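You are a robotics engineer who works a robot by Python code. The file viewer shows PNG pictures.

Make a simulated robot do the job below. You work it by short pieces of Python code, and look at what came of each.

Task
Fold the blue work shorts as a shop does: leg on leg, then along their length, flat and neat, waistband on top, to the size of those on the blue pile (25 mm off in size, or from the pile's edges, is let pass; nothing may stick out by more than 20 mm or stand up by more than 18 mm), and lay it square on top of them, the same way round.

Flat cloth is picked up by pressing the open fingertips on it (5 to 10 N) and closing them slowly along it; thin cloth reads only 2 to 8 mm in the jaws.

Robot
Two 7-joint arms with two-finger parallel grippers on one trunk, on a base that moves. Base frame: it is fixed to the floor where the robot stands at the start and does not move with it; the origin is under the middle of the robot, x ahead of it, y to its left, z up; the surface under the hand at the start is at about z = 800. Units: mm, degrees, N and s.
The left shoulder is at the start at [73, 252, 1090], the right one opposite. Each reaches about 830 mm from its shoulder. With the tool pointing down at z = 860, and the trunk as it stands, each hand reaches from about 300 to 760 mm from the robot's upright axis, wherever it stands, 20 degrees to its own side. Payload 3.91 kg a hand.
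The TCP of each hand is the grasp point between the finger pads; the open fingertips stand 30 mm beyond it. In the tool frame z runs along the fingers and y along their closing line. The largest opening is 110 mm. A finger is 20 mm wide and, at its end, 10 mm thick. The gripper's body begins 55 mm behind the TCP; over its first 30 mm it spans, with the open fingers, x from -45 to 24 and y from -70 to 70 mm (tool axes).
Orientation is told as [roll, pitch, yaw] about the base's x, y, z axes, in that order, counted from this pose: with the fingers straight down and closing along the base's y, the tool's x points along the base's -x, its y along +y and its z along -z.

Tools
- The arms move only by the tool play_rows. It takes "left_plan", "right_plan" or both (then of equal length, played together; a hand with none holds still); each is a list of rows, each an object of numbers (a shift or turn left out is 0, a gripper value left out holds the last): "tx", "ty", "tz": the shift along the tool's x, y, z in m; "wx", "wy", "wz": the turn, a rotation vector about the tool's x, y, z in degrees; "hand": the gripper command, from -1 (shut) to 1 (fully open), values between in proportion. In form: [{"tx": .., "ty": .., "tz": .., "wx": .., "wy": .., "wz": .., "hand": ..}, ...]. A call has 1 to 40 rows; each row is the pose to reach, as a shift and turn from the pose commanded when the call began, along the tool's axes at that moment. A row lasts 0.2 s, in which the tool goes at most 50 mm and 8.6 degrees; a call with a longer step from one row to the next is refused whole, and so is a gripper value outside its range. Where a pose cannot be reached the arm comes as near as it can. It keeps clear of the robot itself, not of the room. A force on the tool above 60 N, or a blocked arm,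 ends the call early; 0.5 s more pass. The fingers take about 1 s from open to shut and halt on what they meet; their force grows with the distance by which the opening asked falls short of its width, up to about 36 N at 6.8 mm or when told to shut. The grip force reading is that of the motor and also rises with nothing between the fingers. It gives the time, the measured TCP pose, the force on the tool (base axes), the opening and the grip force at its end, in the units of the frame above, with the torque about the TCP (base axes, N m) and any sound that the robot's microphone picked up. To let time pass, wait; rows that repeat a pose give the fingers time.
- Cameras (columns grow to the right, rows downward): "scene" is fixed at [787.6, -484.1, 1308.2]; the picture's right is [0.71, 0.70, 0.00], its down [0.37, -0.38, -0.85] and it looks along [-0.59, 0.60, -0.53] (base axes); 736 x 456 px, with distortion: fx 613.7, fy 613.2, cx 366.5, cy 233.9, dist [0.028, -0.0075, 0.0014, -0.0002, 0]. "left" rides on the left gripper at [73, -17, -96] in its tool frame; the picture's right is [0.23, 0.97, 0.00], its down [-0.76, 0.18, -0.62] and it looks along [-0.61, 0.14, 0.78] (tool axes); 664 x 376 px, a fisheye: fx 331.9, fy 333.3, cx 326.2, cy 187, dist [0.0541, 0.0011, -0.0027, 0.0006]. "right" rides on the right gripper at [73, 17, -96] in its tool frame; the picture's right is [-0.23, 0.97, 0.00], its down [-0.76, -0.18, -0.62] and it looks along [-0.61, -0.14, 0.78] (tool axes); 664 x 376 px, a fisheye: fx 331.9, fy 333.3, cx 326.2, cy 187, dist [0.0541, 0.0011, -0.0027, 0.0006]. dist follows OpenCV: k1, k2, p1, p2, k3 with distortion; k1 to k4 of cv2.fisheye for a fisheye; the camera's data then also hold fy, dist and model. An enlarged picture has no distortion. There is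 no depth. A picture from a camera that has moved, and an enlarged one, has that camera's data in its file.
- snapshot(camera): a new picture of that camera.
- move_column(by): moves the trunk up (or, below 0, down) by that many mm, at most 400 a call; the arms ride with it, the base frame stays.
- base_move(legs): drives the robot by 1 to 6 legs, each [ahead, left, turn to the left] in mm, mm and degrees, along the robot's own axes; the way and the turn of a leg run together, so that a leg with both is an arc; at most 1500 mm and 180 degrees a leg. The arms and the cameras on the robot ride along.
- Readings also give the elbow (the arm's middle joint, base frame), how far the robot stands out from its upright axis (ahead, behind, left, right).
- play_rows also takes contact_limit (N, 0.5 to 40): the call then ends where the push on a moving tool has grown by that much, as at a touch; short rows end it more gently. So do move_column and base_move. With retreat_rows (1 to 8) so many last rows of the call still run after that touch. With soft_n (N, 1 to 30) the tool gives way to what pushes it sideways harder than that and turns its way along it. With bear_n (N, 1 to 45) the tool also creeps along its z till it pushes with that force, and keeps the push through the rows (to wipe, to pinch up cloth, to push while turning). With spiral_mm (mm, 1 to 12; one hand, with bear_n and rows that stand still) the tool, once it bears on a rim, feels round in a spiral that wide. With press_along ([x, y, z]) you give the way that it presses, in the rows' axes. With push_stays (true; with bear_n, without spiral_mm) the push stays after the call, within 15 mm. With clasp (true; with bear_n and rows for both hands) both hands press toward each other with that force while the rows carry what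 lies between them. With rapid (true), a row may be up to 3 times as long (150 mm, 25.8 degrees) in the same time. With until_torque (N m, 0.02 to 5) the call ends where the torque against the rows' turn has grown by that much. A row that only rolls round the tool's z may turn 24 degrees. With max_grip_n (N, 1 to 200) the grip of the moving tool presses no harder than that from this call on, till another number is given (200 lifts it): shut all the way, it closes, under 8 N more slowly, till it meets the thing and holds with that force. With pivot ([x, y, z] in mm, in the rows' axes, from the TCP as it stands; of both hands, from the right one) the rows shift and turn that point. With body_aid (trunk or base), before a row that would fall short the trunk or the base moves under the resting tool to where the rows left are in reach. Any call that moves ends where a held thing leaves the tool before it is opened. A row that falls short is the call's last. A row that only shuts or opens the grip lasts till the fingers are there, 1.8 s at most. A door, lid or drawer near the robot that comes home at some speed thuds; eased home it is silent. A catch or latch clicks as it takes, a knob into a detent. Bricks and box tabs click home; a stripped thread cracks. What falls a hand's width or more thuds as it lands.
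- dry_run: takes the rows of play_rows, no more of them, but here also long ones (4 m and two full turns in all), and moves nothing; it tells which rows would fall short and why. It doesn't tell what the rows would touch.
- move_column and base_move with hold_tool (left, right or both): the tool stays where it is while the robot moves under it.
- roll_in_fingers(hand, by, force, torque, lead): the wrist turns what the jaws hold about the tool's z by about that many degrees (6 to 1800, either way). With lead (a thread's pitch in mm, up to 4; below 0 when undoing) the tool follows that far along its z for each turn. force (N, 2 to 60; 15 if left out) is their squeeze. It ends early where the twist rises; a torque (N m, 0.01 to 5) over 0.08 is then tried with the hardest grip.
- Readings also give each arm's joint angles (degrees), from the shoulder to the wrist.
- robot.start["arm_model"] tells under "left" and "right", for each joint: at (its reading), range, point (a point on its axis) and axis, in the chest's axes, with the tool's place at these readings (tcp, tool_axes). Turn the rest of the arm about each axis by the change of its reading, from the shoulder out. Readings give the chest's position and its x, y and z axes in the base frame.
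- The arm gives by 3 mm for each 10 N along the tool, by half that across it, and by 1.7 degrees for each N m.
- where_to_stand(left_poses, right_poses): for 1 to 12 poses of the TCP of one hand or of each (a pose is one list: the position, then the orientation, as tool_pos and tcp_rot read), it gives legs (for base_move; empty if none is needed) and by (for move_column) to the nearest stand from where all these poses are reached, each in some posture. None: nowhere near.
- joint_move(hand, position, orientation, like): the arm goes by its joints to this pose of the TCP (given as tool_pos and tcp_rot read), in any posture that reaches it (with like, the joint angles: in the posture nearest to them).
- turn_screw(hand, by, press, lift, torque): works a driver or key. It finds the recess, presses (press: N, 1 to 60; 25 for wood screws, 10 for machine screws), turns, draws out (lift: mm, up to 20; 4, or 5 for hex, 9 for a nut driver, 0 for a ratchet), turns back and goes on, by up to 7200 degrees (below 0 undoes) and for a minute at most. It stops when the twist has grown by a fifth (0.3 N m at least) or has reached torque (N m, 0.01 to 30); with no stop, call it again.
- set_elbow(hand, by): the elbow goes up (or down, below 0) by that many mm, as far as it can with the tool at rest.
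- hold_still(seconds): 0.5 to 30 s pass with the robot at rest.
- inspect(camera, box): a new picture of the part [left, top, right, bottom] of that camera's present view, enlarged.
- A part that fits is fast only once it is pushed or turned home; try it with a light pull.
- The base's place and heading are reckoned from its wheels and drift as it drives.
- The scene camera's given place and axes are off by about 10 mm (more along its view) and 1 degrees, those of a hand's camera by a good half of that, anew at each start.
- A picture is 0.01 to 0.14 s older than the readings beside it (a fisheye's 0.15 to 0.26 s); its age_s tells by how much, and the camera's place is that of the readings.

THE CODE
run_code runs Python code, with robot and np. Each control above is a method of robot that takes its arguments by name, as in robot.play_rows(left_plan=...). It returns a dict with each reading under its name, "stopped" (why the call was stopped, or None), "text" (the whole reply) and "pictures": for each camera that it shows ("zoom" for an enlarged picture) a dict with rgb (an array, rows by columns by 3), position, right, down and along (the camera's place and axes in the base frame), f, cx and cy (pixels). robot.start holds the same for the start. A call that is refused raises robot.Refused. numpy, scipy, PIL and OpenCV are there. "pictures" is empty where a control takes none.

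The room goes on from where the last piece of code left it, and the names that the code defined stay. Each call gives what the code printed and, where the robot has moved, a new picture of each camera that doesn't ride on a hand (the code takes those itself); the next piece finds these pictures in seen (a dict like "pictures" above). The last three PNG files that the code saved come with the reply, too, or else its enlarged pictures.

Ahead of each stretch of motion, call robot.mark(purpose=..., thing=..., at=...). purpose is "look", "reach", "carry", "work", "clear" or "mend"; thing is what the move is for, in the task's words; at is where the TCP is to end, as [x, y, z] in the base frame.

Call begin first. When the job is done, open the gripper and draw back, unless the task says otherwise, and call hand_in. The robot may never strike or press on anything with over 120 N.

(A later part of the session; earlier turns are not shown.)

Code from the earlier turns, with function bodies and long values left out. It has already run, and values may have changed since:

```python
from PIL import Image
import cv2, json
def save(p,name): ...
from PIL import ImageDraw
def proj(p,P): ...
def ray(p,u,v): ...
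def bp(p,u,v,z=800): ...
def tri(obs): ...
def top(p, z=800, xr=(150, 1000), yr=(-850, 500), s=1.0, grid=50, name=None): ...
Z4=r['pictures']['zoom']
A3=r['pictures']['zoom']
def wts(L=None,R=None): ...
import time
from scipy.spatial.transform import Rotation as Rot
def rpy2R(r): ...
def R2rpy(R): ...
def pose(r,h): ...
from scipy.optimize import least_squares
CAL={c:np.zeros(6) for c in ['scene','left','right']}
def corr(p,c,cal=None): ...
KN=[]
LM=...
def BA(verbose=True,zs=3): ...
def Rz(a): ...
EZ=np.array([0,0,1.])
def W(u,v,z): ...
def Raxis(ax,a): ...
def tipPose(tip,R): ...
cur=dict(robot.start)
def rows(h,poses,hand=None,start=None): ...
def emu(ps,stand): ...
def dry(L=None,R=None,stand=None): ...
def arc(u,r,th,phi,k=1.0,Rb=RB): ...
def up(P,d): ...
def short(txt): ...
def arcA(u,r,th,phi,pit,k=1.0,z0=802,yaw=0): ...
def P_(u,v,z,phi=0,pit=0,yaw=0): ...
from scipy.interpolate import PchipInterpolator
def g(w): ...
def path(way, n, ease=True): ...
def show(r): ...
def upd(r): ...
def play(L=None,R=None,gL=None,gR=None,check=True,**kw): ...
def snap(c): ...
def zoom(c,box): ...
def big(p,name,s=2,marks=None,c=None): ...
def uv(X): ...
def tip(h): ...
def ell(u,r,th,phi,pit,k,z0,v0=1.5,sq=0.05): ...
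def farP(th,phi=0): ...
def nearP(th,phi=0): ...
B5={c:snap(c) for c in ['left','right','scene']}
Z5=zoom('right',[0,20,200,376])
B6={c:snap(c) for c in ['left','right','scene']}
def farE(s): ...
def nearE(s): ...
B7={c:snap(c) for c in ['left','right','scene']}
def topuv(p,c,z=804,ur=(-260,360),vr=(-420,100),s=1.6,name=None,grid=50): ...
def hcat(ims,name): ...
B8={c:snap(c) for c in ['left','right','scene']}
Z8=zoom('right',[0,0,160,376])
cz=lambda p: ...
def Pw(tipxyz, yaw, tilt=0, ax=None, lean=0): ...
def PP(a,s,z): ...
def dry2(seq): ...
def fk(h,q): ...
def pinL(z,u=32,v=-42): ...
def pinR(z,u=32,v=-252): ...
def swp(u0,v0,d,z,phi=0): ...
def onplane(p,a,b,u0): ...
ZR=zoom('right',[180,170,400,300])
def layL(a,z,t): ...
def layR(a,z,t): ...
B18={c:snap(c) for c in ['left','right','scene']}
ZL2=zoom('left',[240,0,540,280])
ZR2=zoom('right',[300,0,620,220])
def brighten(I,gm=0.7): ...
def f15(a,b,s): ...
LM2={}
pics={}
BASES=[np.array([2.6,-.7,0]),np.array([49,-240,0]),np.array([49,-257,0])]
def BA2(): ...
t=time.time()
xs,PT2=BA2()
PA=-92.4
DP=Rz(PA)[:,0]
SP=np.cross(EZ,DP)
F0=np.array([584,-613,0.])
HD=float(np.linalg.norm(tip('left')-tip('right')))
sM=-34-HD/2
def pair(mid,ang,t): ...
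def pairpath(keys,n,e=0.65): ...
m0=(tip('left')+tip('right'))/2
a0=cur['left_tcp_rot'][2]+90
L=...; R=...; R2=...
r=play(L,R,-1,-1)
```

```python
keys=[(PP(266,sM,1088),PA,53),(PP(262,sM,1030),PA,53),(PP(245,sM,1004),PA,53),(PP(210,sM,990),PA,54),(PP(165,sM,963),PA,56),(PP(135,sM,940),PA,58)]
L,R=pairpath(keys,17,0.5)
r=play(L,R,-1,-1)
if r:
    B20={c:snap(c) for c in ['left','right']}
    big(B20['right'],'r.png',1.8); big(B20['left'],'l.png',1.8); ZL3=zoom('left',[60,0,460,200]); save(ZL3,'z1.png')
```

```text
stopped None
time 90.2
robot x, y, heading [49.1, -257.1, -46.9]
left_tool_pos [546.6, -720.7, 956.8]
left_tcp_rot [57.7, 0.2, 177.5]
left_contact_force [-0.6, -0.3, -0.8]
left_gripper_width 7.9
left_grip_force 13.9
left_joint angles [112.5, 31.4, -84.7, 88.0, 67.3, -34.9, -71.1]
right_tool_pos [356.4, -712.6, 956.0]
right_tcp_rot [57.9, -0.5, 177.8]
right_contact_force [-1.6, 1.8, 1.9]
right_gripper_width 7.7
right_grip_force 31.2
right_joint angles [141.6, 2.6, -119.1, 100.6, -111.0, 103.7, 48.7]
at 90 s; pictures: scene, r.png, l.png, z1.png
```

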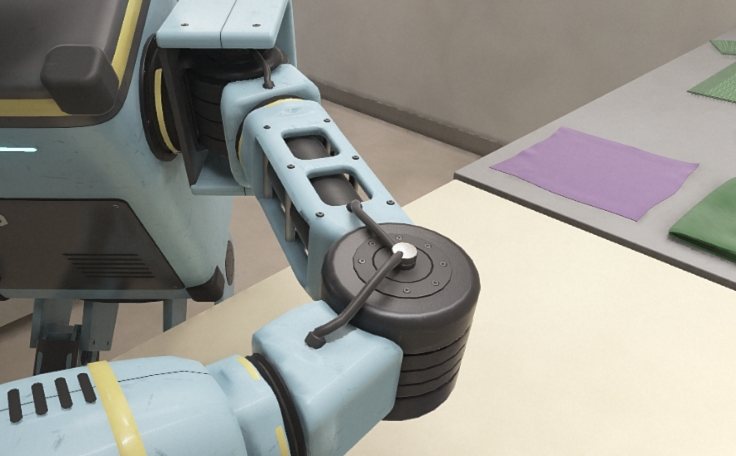

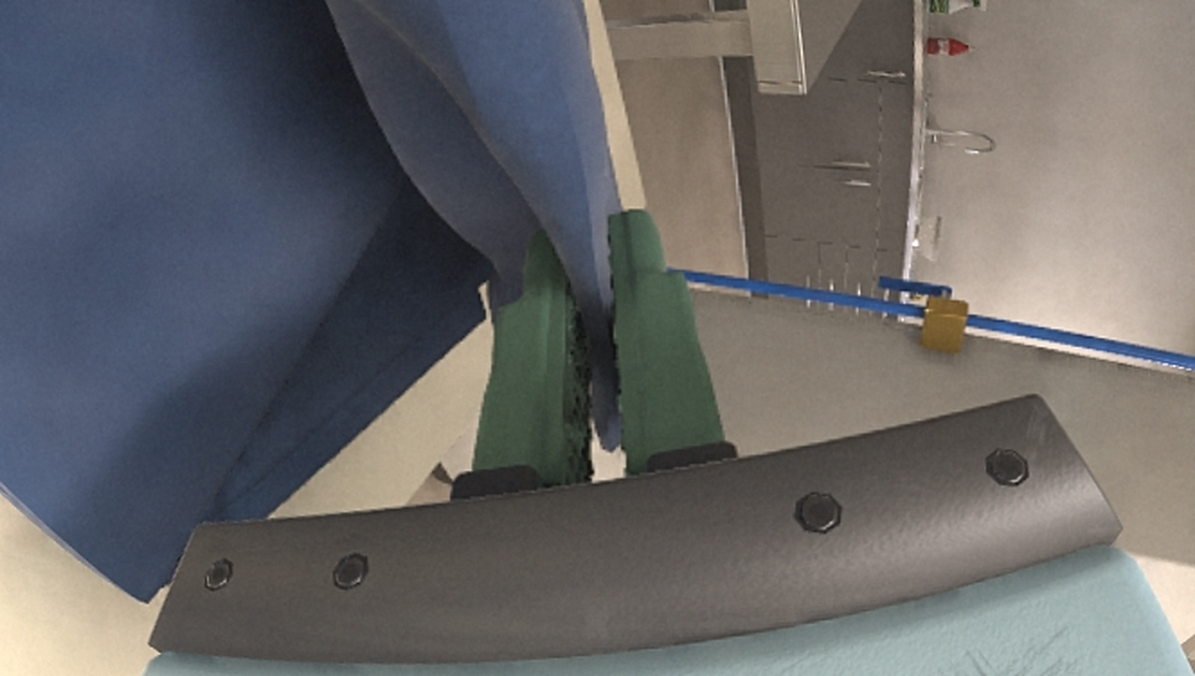

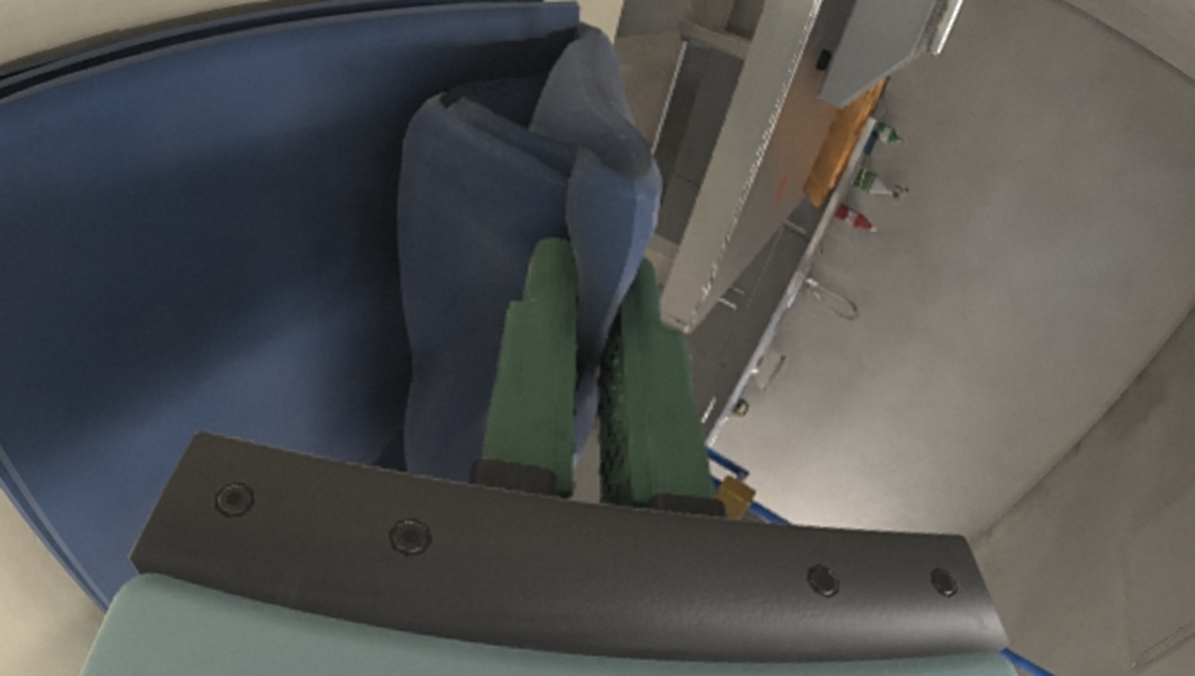

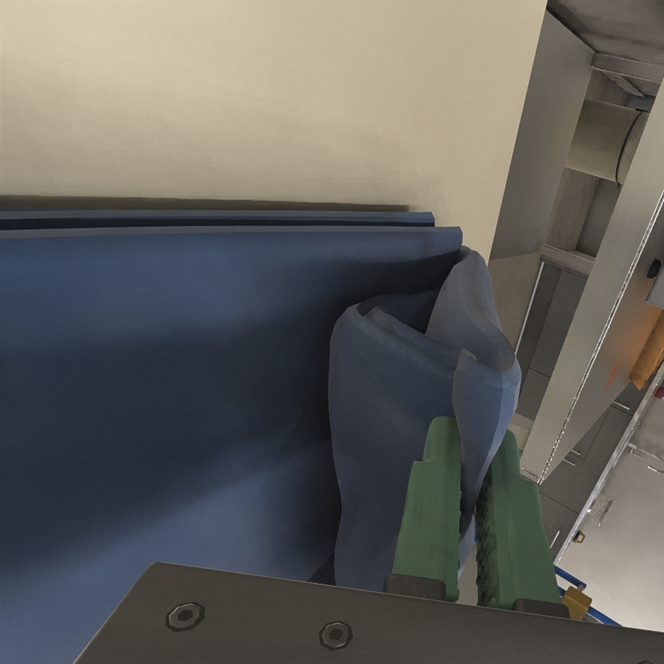

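```python
z1=zoom('left',[205,0,385,150]); brighten(Image.fromarray(z1['rgb'].astype(np.uint8)),0.55).resize((1000,1000),Image.LANCZOS).save('z1.png')
z2=zoom('right',[160,0,360,200]); brighten(Image.fromarray(z2['rgb'].astype(np.uint8)),0.6).save('z2.png')
def as_(X): d=np.asarray(X)-F0; return np.round([d@DP,d@SP,X[2]],1)
cl=corr(ZL3,'left')
for nm,(a,b),zs_ in [('pile edge',(10,238),(840,845)),('pile edge',(250,236),(840,845)),('pile corner',(461,236),(838,843)),('leg bend',(345,312),(845,860)),('leg trail',(430,291),(845,852)),('waist tube',(466,247),(840,850,860)),('pleat end',(466,348),(950,960))]:
    print(nm,[as_(bp(cl,a,b,z)) for z in zs_])
print(as_(tip('left')),as_(tip('right')))
```

```text
pile edge [array([ 59.6,   6. , 840. ]), array([ 58.3,   7.3, 845. ])]
pile edge [array([125.2,   6.7, 840. ]), array([121.7,   8. , 845. ])]
pile corner [array([268.4,   6.7, 838. ]), array([260.4,   8. , 843. ])]
leg bend [array([167.9, -23.9, 845. ]), array([152.9, -16.9, 860. ])]
leg trail [array([234.6, -20.2, 845. ]), array([224.5, -17.1, 852. ])]
waist tube [array([273.3,   1.2, 840. ]), array([256.8,   4.1, 850. ]), array([240.3,   7. , 860. ])]
pleat end [array([100.3,  12.3, 950. ]), array([ 82. ,  19.8, 960. ])]
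[134.5 -32.8 940.8] [ 134.5 -223.3  940.1]
at 90 s; pictures: z1.png, z2.png
```

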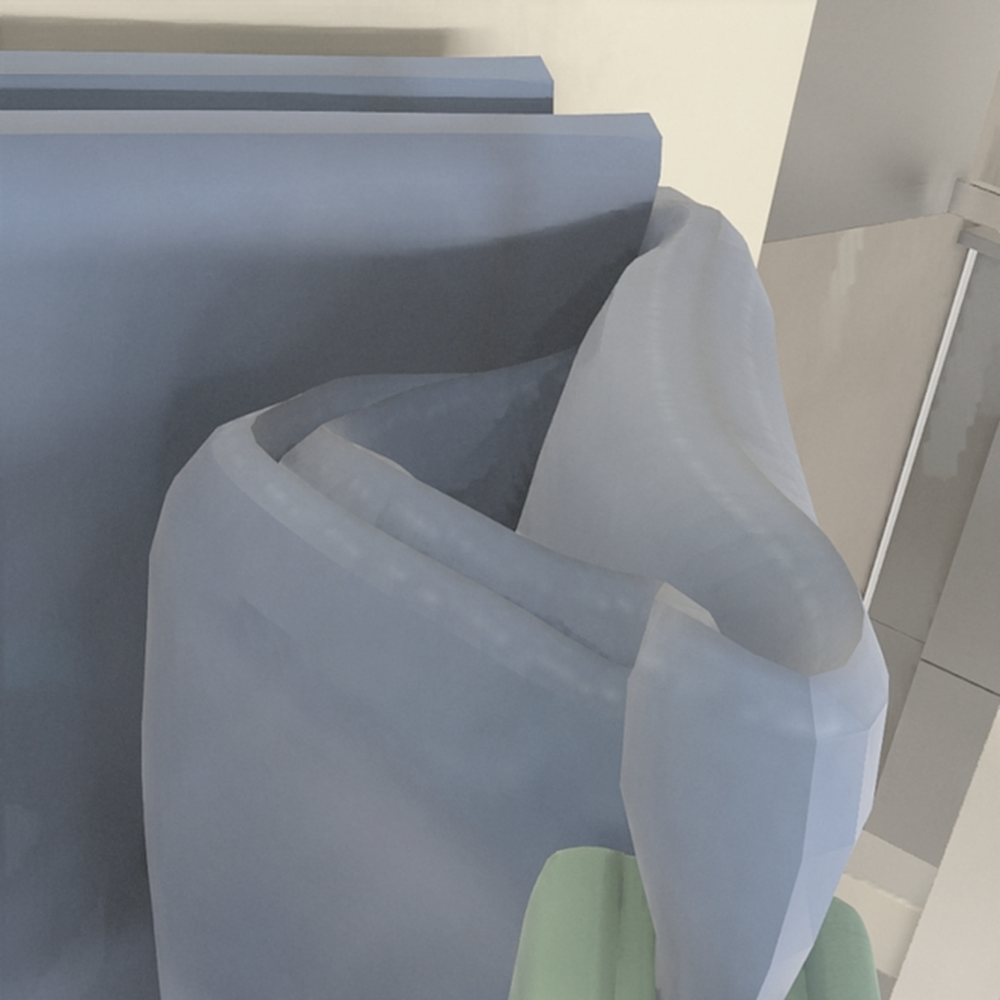

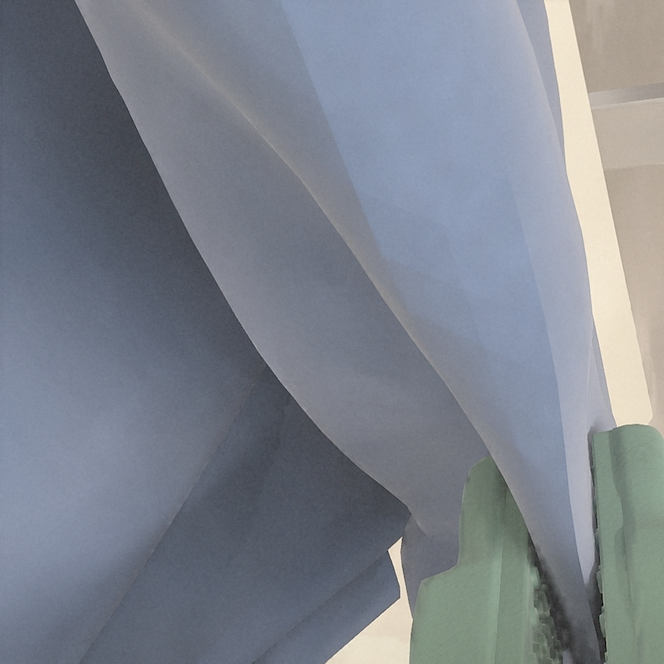

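```python
keys=[(PP(135,sM,940),PA,58),(PP(95,sM+1,905),PA,60),(PP(52,sM+2,865),PA,61)]
L,R=pairpath(keys,9,0.65)
r=play(L,R,-1,-1)
if r:
    B21={c:snap(c) for c in ['left','right']}
    big(B21['right'],'r.png',1.8); big(B21['left'],'l.png',1.8); ZL4=zoom('left',[100,0,500,200]); brighten(Image.fromarray(ZL4['rgb'].astype(np.uint8))).save('z1.png')
```

```text
stopped None
time 92.6
robot x, y, heading [49.1, -257.1, -46.9]
left_tool_pos [550.8, -638.2, 878.8]
left_tcp_rot [61.3, -0.2, 177.6]
left_contact_force [-0.2, -0.7, -0.3]
left_gripper_width 7.9
left_grip_force 13.7
left_joint angles [100.0, 44.9, -84.5, 102.0, 50.1, -25.5, -62.3]
right_tool_pos [363.1, -630.1, 880.0]
right_tcp_rot [60.8, 0.2, 177.4]
right_contact_force [-2.4, 1.3, 2.0]
right_gripper_width 7.7
right_grip_force 30.4
right_joint angles [132.7, -11.7, -122.8, 96.4, -109.8, 107.8, 62.2]
at 93 s; pictures: scene, r.png, l.png, z1.png
```

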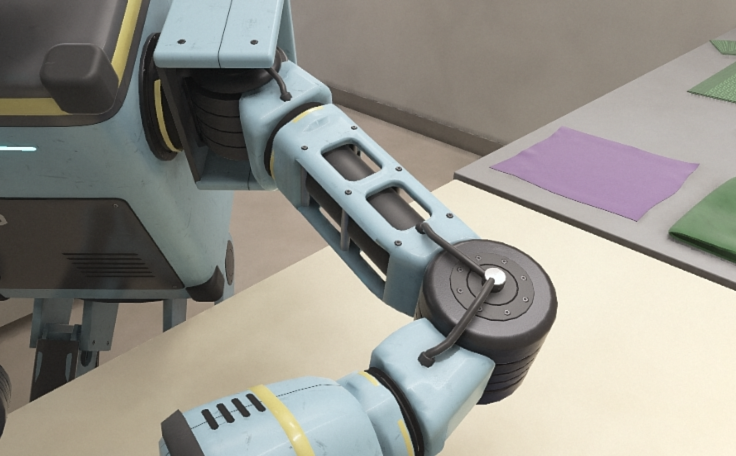

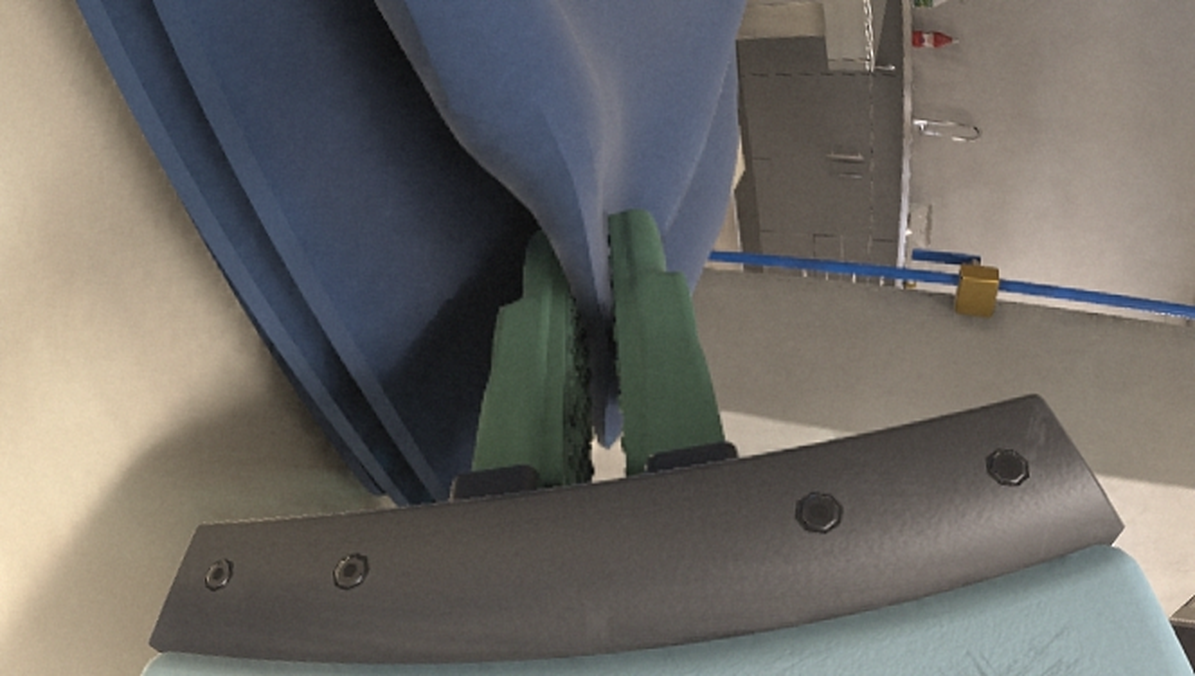

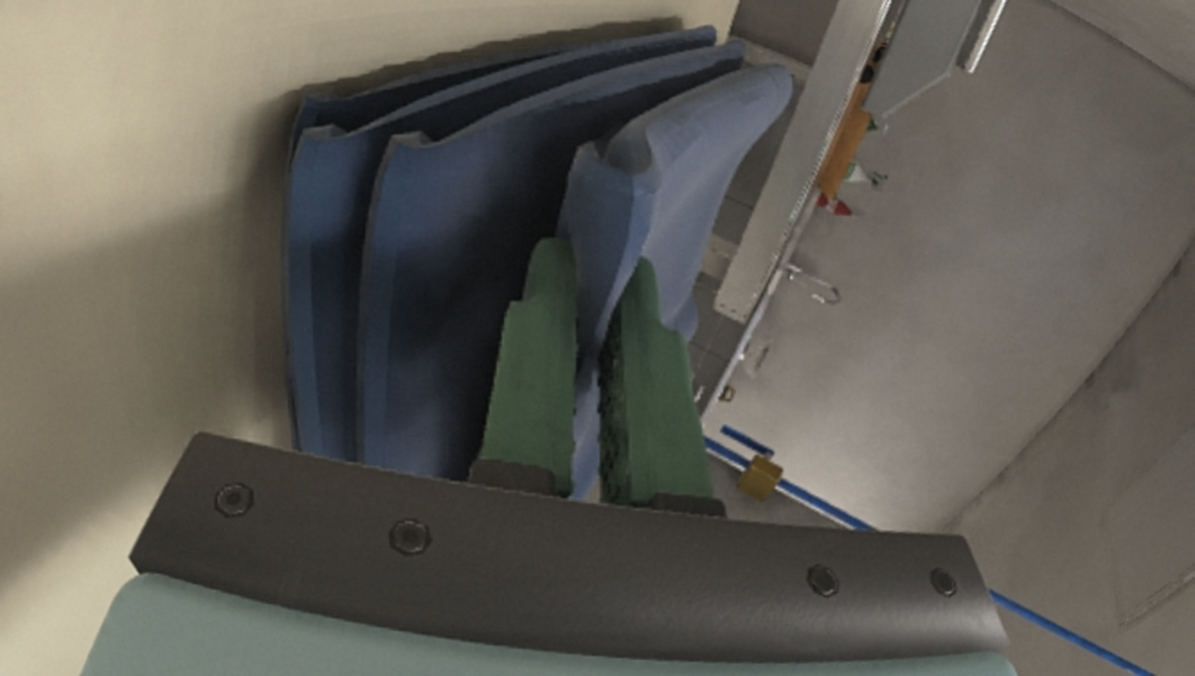

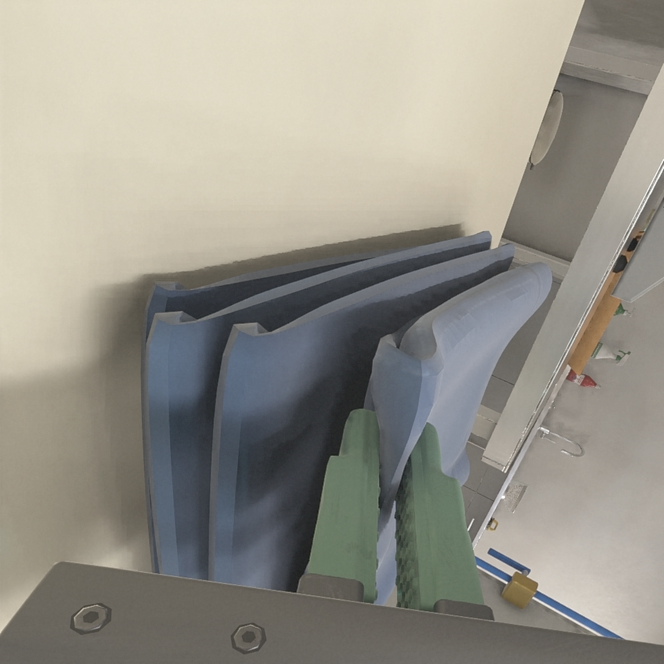

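```python
def rel(P,dy,dz,dt=0,upz=0):
    p,R=P; t=p+30*R[:,2]+dy*R[:,1]+dz*R[:,2]+upz*EZ; R2=Raxis(SP,dt)@R; return tipPose(t,R2)
def release(P,dt):
    a=[rel(P,3,0),rel(P,7,0),rel(P,11,-1),rel(P,13,-5)]
    a+=path([a[-1],rel(P,14,-30,dt*0.4,2),rel(P,15,-56,dt,6)],7)
    return a
for dt in (0,5,10,15):
    L=release(pose(cur,'left'),dt); R=release(pose(cur,'right'),dt); s_=short(dry(L,R)); print(dt,s_,as_(R[-1][0]+30*R[-1][1][:,2]))
    if not s_: break
gs=[g(14),g(22),g(30),g(34)]+[g(34)]*7
for end in [((-5,985,35),(10,985,30)),((10,985,30),(30,985,25)),((30,1000,20),(40,1000,15))]:
    (aL,zL,tL),(aR,zR,tR)=end
    L2=path([L[-1],Pw(PP(aL,-34,zL),PA-90,tL,DP)],7); R2=path([R[-1],Pw(PP(aR,-222,zR),PA-90,tR,DP)],7)
    s_=short(dry(L+L2,R+R2)); print(end,s_)
    if not s_: break
robot.mark(purpose='clear',thing='blue work shorts on the pile: let go',at=R2[-1][0].tolist())
r=play(L+L2,R+R2,gs+[g(34)]*7,gs+[g(34)]*7)
if r:
    B22={c:snap(c) for c in ['left','right']}
    big(B22['right'],'r.png',1.8); big(B22['left'],'l.png',1.8)
```

```text
0 {'r': ('9, 10, 11', "e robot's body")} [  11.  -220.   911.8]
5 {} [  11.  -220.   911.8]
((-5, 985, 35), (10, 985, 30)) {}
stopped None
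time 96.6
robot x, y, heading [49.1, -257.1, -46.9]
left_tool_pos [550.7, -588.7, 1010.4]
left_tcp_rot [34.8, 0.0, 177.5]
left_contact_force [0.1, 0.3, -0.2]
left_gripper_width 34.0
left_grip_force 0.2
left_joint angles [127.1, 44.7, -86.0, 103.6, 87.9, -63.5, -74.5]
right_tool_pos [362.3, -597.6, 1011.1]
right_tcp_rot [30.4, -0.2, 177.6]
right_contact_force [-1.0, 0.3, 0.7]
right_gripper_width 33.8
right_grip_force 0.1
right_joint angles [146.9, 2.5, -101.9, 99.5, -85.3, 98.9, 47.5]
at 97 s; pictures: scene, r.png, l.png
```

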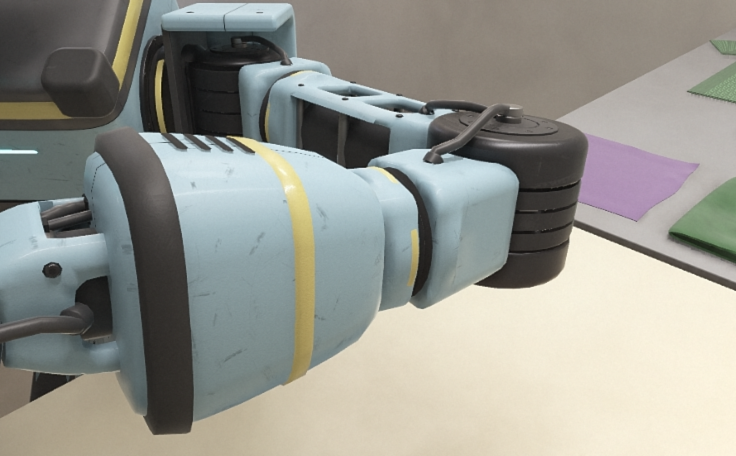

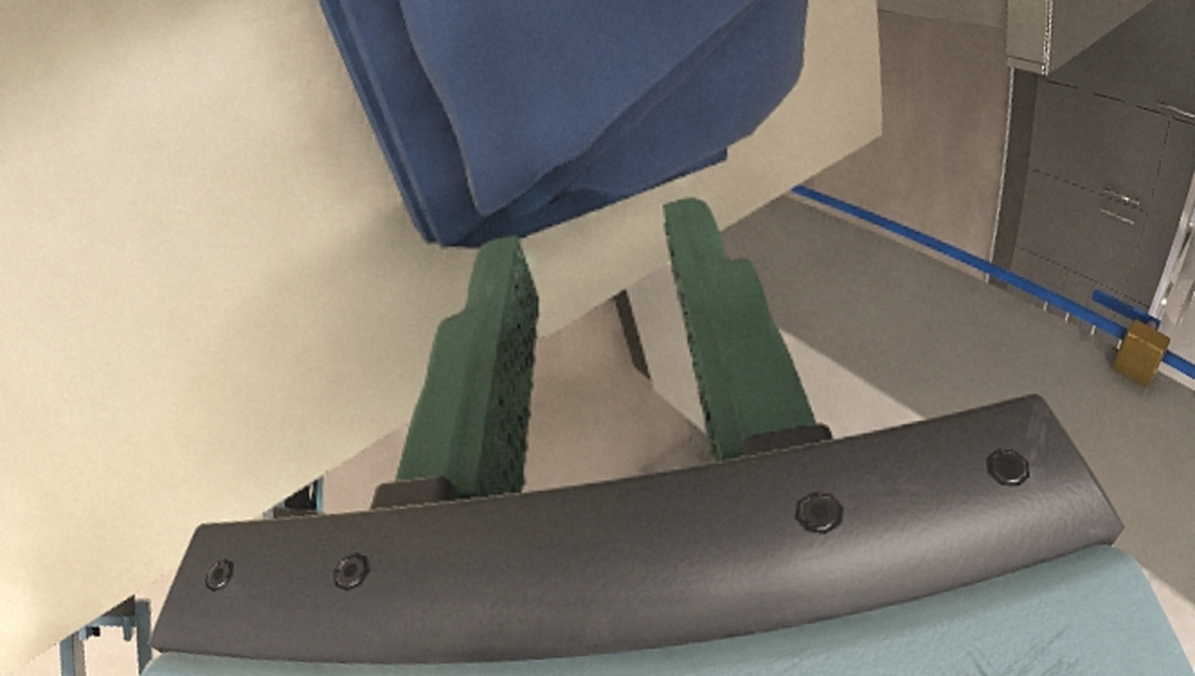

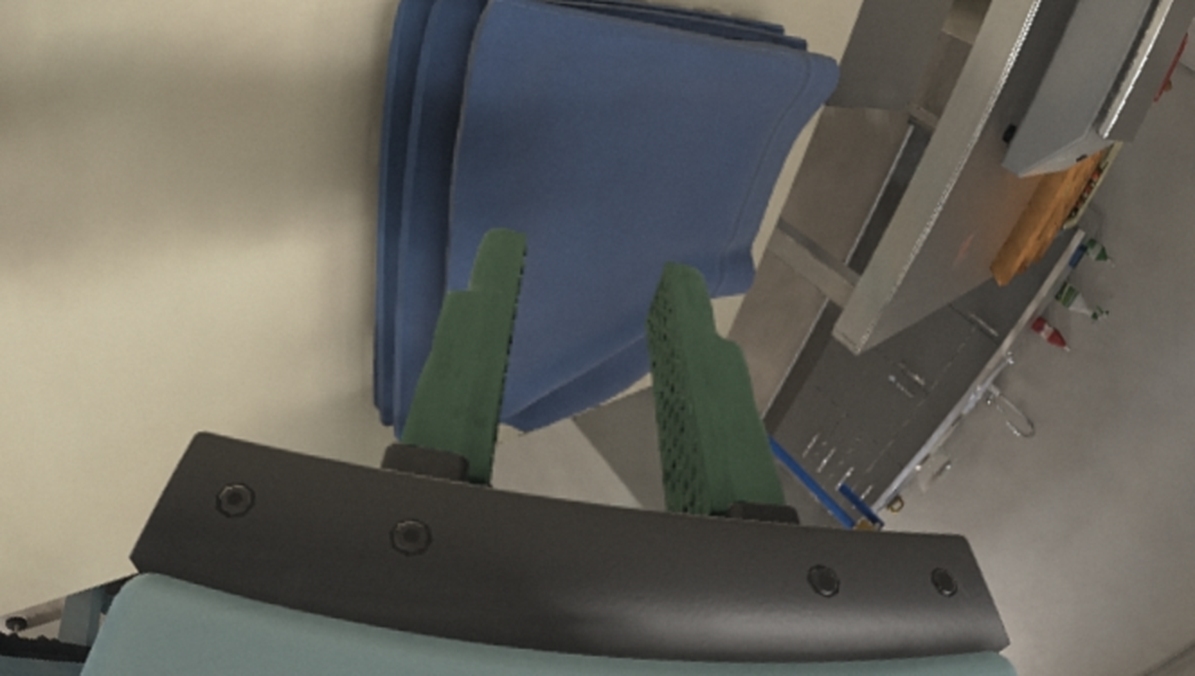

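```python
ZL5=zoom('left',[190,0,480,250]); ZR5=zoom('right',[150,0,480,20])
def topas(p,c,z,ar=(-50,330),sr=(-360,50),s=1.8,gm=0.7):
    q=corr(p,c); A,Sx=np.meshgrid(np.arange(ar[0],ar[1],1/s),np.arange(sr[1],sr[0],-1/s))
    P=F0+A[...,None]*DP+Sx[...,None]*SP+z*EZ; m=np.nan_to_num(proj(q,P).astype(np.float32),nan=-1e4)
    I=brighten(Image.fromarray(cv2.remap(p['rgb'].astype(np.uint8),m[...,0],m[...,1],cv2.INTER_CUBIC)),gm); D=ImageDraw.Draw(I,'RGBA')
    for a in range(ar[0],ar[1],50): c_=(a-ar[0])*s; D.line([(c_,0),(c_,I.height)],fill=(255,0,0,70)); D.text((c_+2,2),str(a),fill='red')
    for y in range(sr[1],sr[0],-50): r_=(sr[1]-y)*s; D.line([(0,r_),(I.width,r_)],fill=(255,0,0,70)); D.text((2,r_-11),str(y),fill='red')
    return I
def sb(p,name,gm=0.65,s=1.5):
    I=brighten(Image.fromarray(p['rgb'].astype(np.uint8)),gm); I.resize((int(I.width*s),int(I.height*s)),Image.LANCZOS).save(name)
sb(ZL5,'z1.png'); sb(ZR5,'z2.png')
hcat([topas(ZL5,'left',862),topas(ZR5,'right',862)],'t1.png')
```

```text
at 97 s; pictures: z1.png, z2.png, t1.png
```

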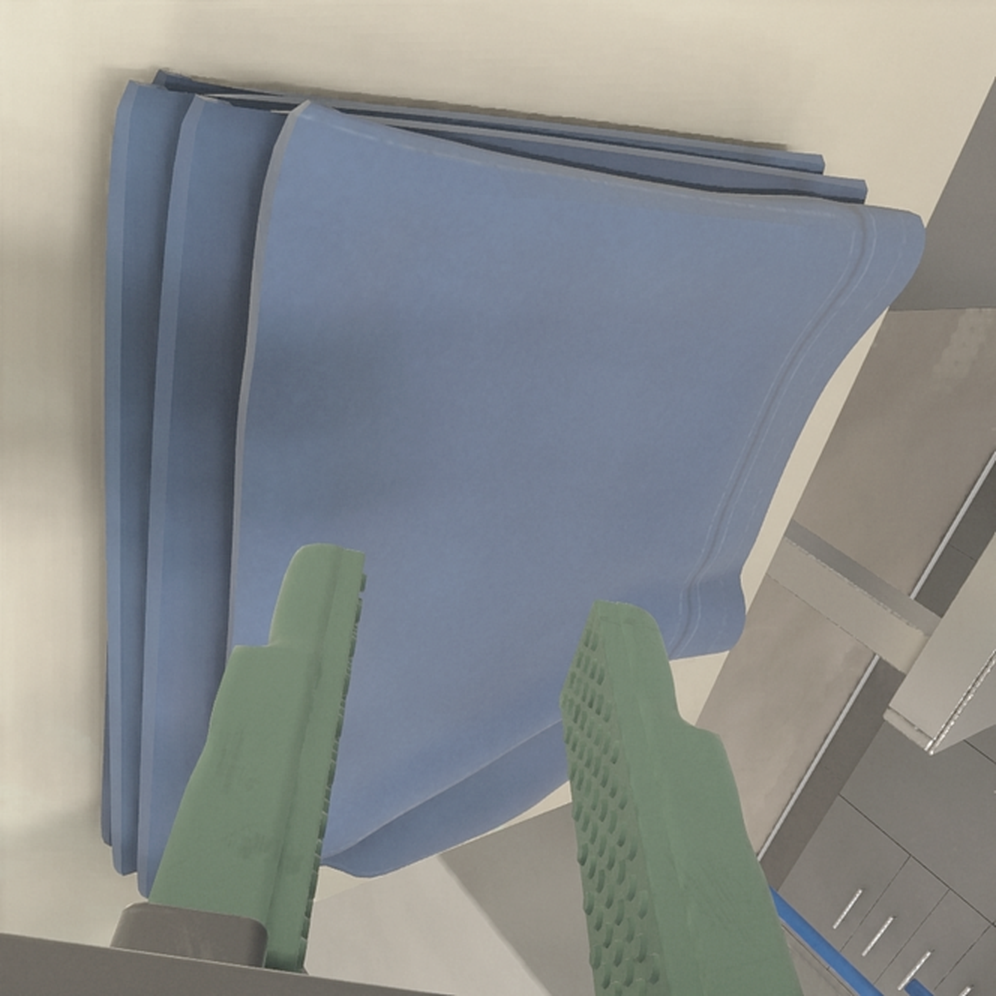

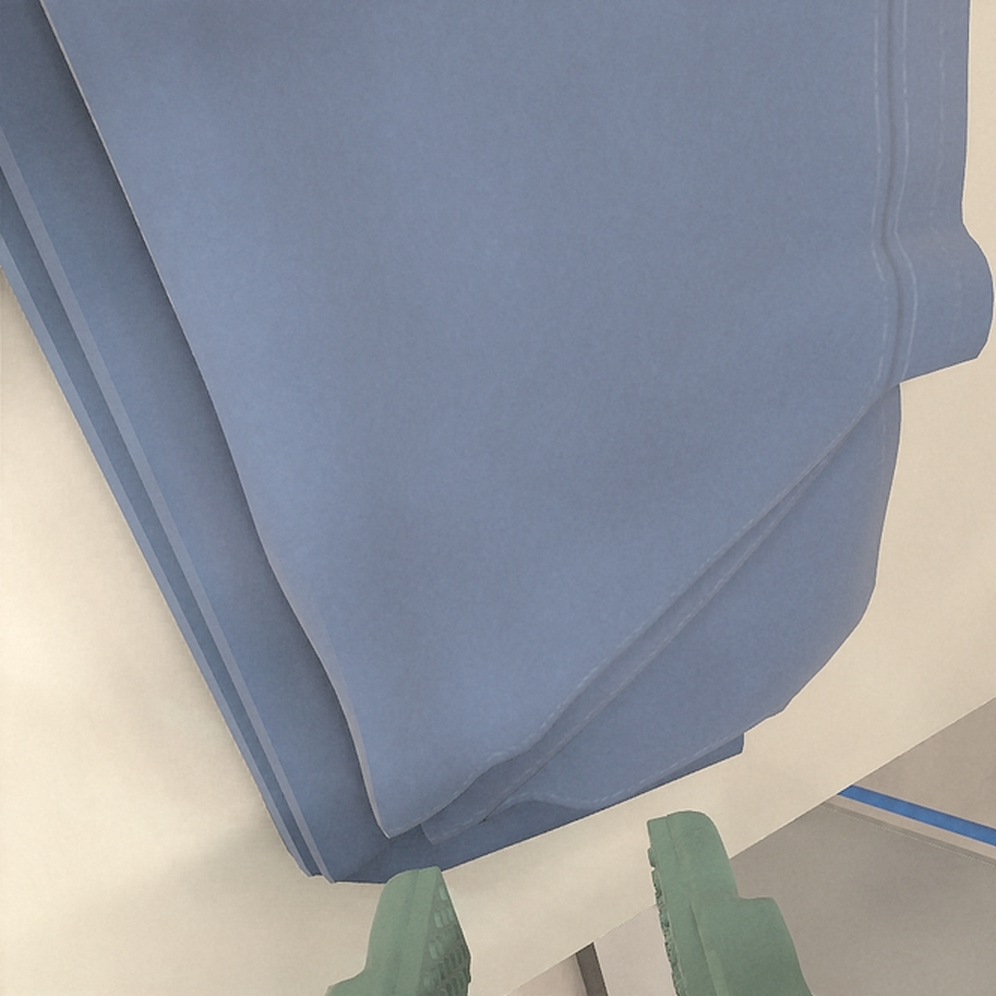

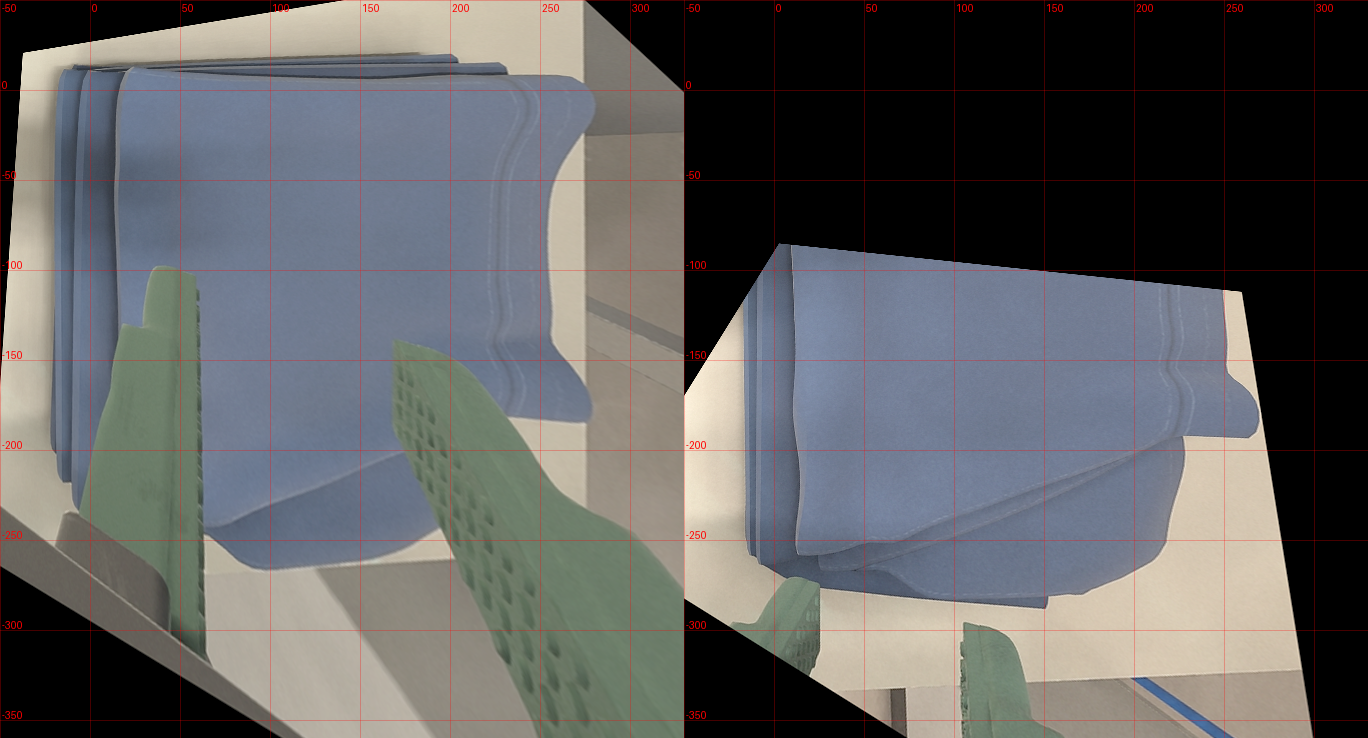

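```python
cL,cR=corr(ZL5,'left'),corr(ZR5,'right'); print(as_(cL['position']),as_(cR['position']))
for nm,l,r_ in [('waist outer corner',(735,648),(978,357)),('band seam outer',(674,657),(893,385)),('pile top fold near',(143,897),(332,880)),('pile mid fold near',(122,872),(310,876)),('band kink',(741,571),(963,222)),('seam kink',(697,572),(884,235)),('leg notch',(365,877),(590,812))]:
    X,e=tri([(cL,*f15(*l,1.5)),(cR,*f15(*r_,1.5))]); print(nm,as_(X),e)
def onA(p,a,b,a0):
    w=ray(p,a,b); o=p['position']; return as_(o+w*(a0-(o-F0)@DP)/(w@DP))
c4=corr(ZL4,'left'); print(as_(c4['position']))
for nm,q in [('pile corner',(513,250)),('tube top',(551,278)),('tube',(543,264)),('flat band',(487,385)),('bump',(470,468))]:
    print('ZL4',nm,[onA(c4,*q,a0) for a0 in (255,265)])
for nm,q in [('pile corner',(865,185)),('tube top',(925,238)),('flat band',(790,460)),('bump',(746,610))]:
    print('ZL5',nm,[onA(cL,*f15(*q,1.5),a0) for a0 in (255,265)])
for nm,a,b in [('pile corner',(513,246),(865,182)),('tube top',(551,278),(925,238)),('bump',(470,468),(746,610)),('pile fold',(236,325),(197,97))]:
    X,e=tri([(c4,*a),(cL,*f15(*b,1.5))]); print(nm,as_(X),e)
```

```text
[ -92.4   45.  1081.6] [ -42.6 -147.2 1098.5]
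waist outer corner [ 290.  -194.9  849.1] [5.9, 5.9]
band seam outer [ 249.2 -194.   846.3] [5.1, 5.1]
pile top fold near [   1.5 -278.6  826.2] [4.3, 4.3]
pile mid fold near [  -1.6 -281.8  808.1] [5.3, 5.3]
band kink [ 288.6 -157.1  837.4] [3.7, 3.7]
seam kink [ 254.3 -153.4  836.2] [5.0, 5.0]
leg notch [  99.1 -293.   841. ] [4.5, 4.5]
[-67.4  47.3 910.9]
ZL4 pile corner [array([255. ,   7.1, 836.5]), array([265. ,   5.8, 834.2])]
ZL4 tube top [array([255. ,  -0.9, 866.2]), array([265. ,  -2.4, 864.8])]
ZL4 tube [array([255.,   5., 858.]), array([265. ,   3.7, 856.4])]
ZL4 flat band [array([255. , -83.2, 853.3]), array([265. , -87.3, 851.5])]
ZL4 bump [array([ 255. , -156.8,  866.1]), array([ 265. , -163.1,  864.7])]
ZL5 pile corner [array([255. ,  11.6, 843.9]), array([265. ,  10.7, 837.1])]
ZL5 tube top [array([255. ,   3.3, 875.1]), array([265. ,   2.1, 869.1])]
ZL5 flat band [array([255. , -85.1, 862.3]), array([265. , -88.8, 856. ])]
ZL5 bump [array([ 255. , -150.9,  873.2]), array([ 265. , -156.6,  867.2])]
pile corner [271.3   9.1 831.9] [1.8, 1.8]
tube top [273.2  -1.2 863.9] [2.4, 2.4]
bump [ 266.3 -160.6  865.1] [2.9, 2.9]
pile fold [  8.5   6.5 838.5] [0.6, 0.6]
at 97 s; pictures: none, as the robot has not moved
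```

```python
def PT_(a,s,z,t): return Pw(PP(a,s,z),PA-90,t,DP)
print(short(dry([PT_(32,-10,905,5),PT_(32,-10,846,0),PT_(140,-10,900,25),PT_(250,-10,890,42),PT_(252,-10,840,42)],[PT_(32,-240,905,5),PT_(32,-240,846,0),PT_(140,-200,900,15),PT_(252,-168,890,25),PT_(254,-168,840,25)])))
robot.mark(purpose='work',thing='blue work shorts on the pile: pat the fold flat',at=PT_(32,-240,850,0)[0].tolist())
L=path([pose(cur,'left'),PT_(33,-12,900,3)],8); R=path([pose(cur,'right'),PT_(33,-238,900,3)],8)
r=play(L,R,g(12),g(12))
if r:
    ZL6=zoom('left',[120,0,560,120]); ZR6=zoom('right',[120,0,600,150])
    sb(ZL6,'z1.png'); sb(ZR6,'z2.png')
    hcat([topas(ZL6,'left',850),topas(ZR6,'right',850)],'t1.png')
```

```text
{'l': ('4, 5', 'm is stretched')}
stopped None
time 98.7
robot x, y, heading [49.1, -257.1, -46.9]
left_tool_pos [570.5, -644.6, 930.3]
left_tcp_rot [3.2, 0.0, 177.4]
left_contact_force [-0.1, 0.3, 0.2]
left_gripper_width 12.1
left_grip_force 0.0
left_joint angles [125.1, 17.8, -93.5, 64.3, 94.9, -87.0, -89.3]
right_tool_pos [345.2, -634.1, 929.3]
right_tcp_rot [2.8, 0.3, 177.7]
right_contact_force [-0.2, 0.3, -0.1]
right_gripper_width 11.9
right_grip_force 0.1
right_joint angles [132.0, 18.9, -99.1, 101.1, -82.6, 84.2, 36.3]
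at 99 s; pictures: scene, z1.png, z2.png, t1.png
```

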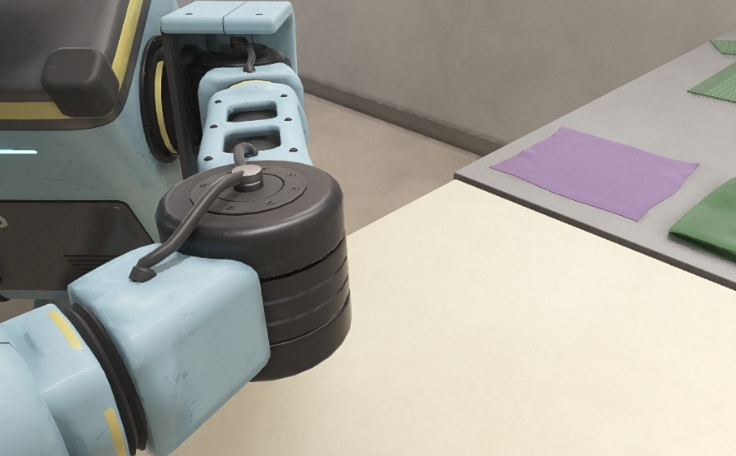

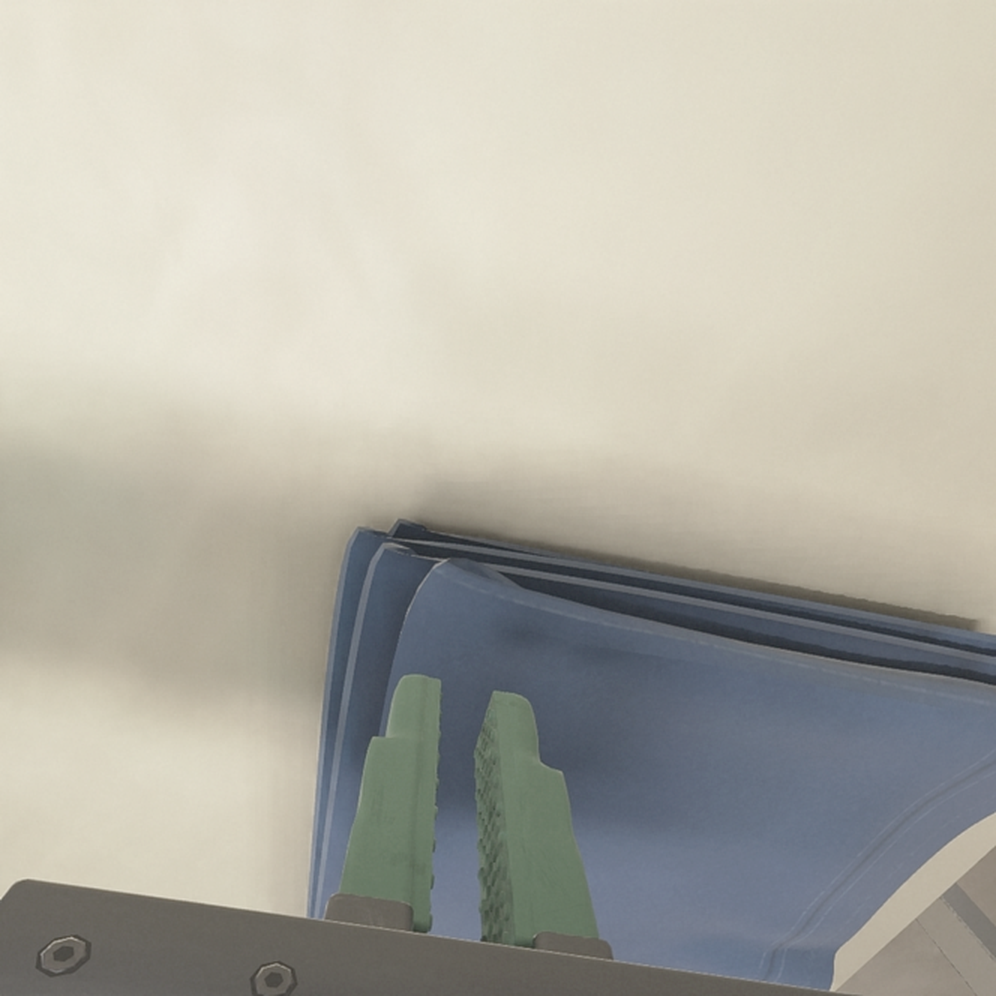

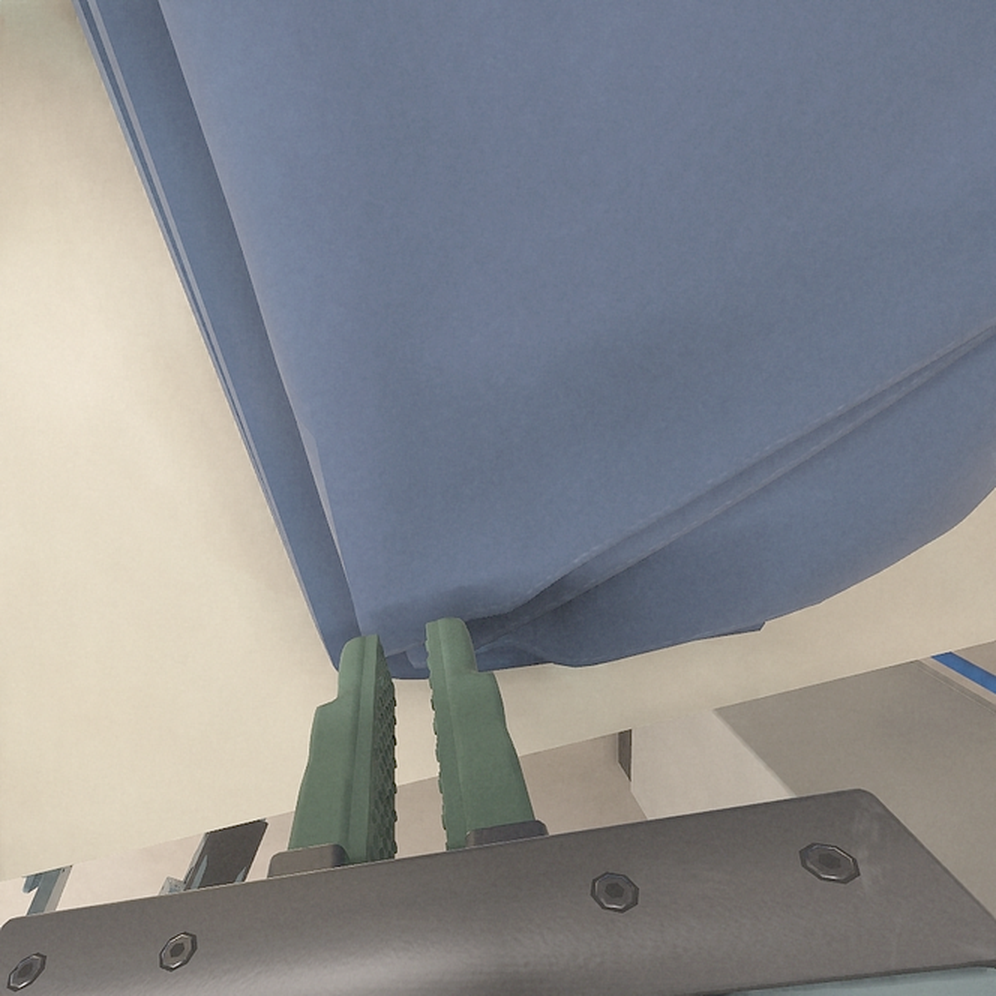

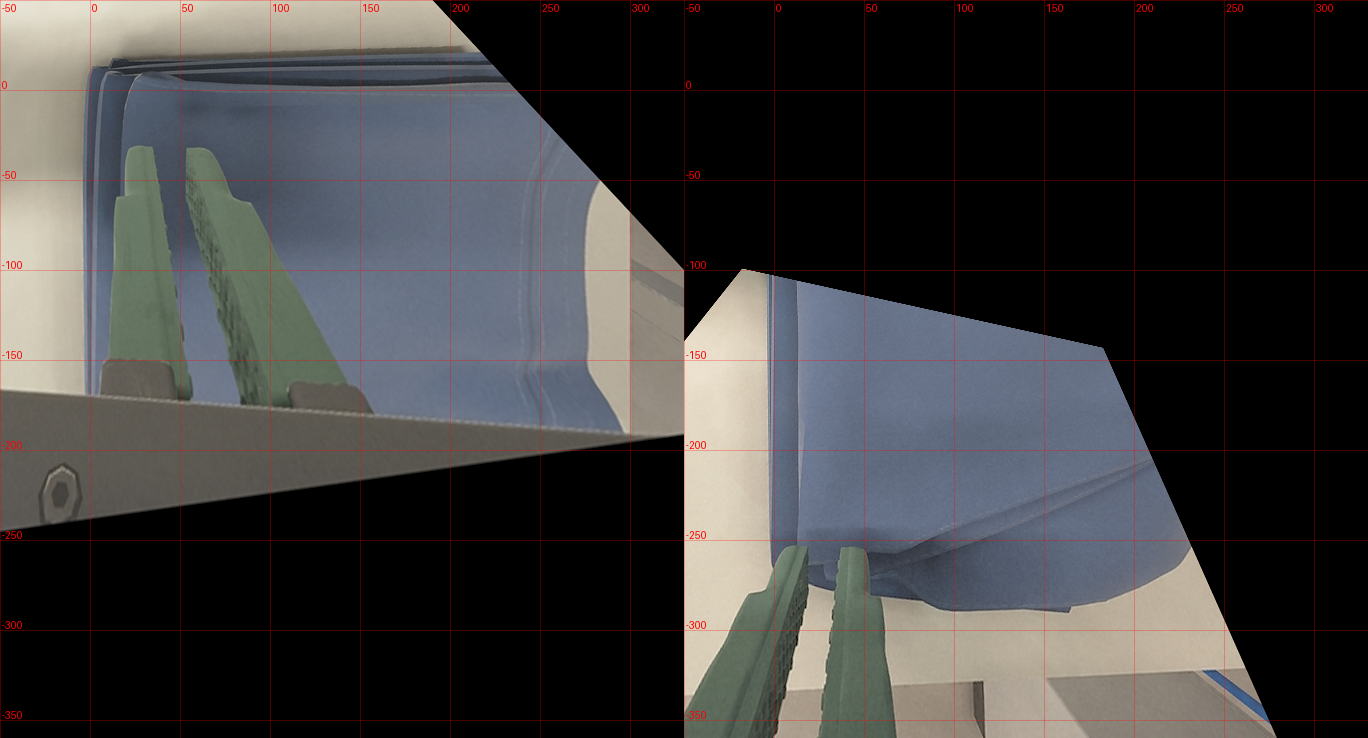

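```python
c6,d6=corr(ZL6,'left'),corr(ZR6,'right')
for nm,a,b in [('fold corner',(305,102),(449,559)),('pile top corner',(197,97),(390,544)),('pile mid corner',(133,82),(360,528)),('pile bottom',(163,70),(401,520)),('seam kink',(697,572),(779,948))]:
    X,e=tri([(cL,*f15(*a,1.5)),(c6,*f15(*b,1.5))]); print(nm,as_(X),e)
for nm,a,b in [('top notch',(523,750),(510,612)),('leg notch',(590,812),(580,668)),('hem side',(783,710),(820,602)),('pile hem',(744,752),(762,629)),('leg kink',(515,800),(500,645)),('hem',(866,612),(965,520))]:
    X,e=tri([(cR,*f15(*a,1.5)),(d6,*f15(*b,1.5))]); print(nm,as_(X),e)
sb(zoom('left',[250,20,430,150]),'z1.png'); sb(zoom('right',[440,80,664,240]),'z2.png')
```

```text
fold corner [ 28.4  10.8 852.4] [0.6, 0.6]
pile top corner [ 10.8   5.8 834.3] [0.6, 0.6]
pile mid corner [4.000e-01 5.100e+00 8.224e+02] [0.5, 0.5]
pile bottom [ 13.5   6.  806.5] [0.6, 0.6]
seam kink [ 210.1 -125.2  873.8] [1.0, 1.0]
top notch [  67.3 -253.9  855.7] [0.4, 0.4]
leg notch [  96.4 -296.   839.1] [1.3, 1.3]
hem side [ 204.9 -300.8  825.1] [0.0, 0.0]
pile hem [ 191.  -317.   813.7] [0.4, 0.4]
leg kink [  63.9 -273.1  845.8] [0.1, 0.1]
hem [ 242.  -271.6  835.5] [0.0, 0.0]
at 99 s; pictures: z1.png, z2.png
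```

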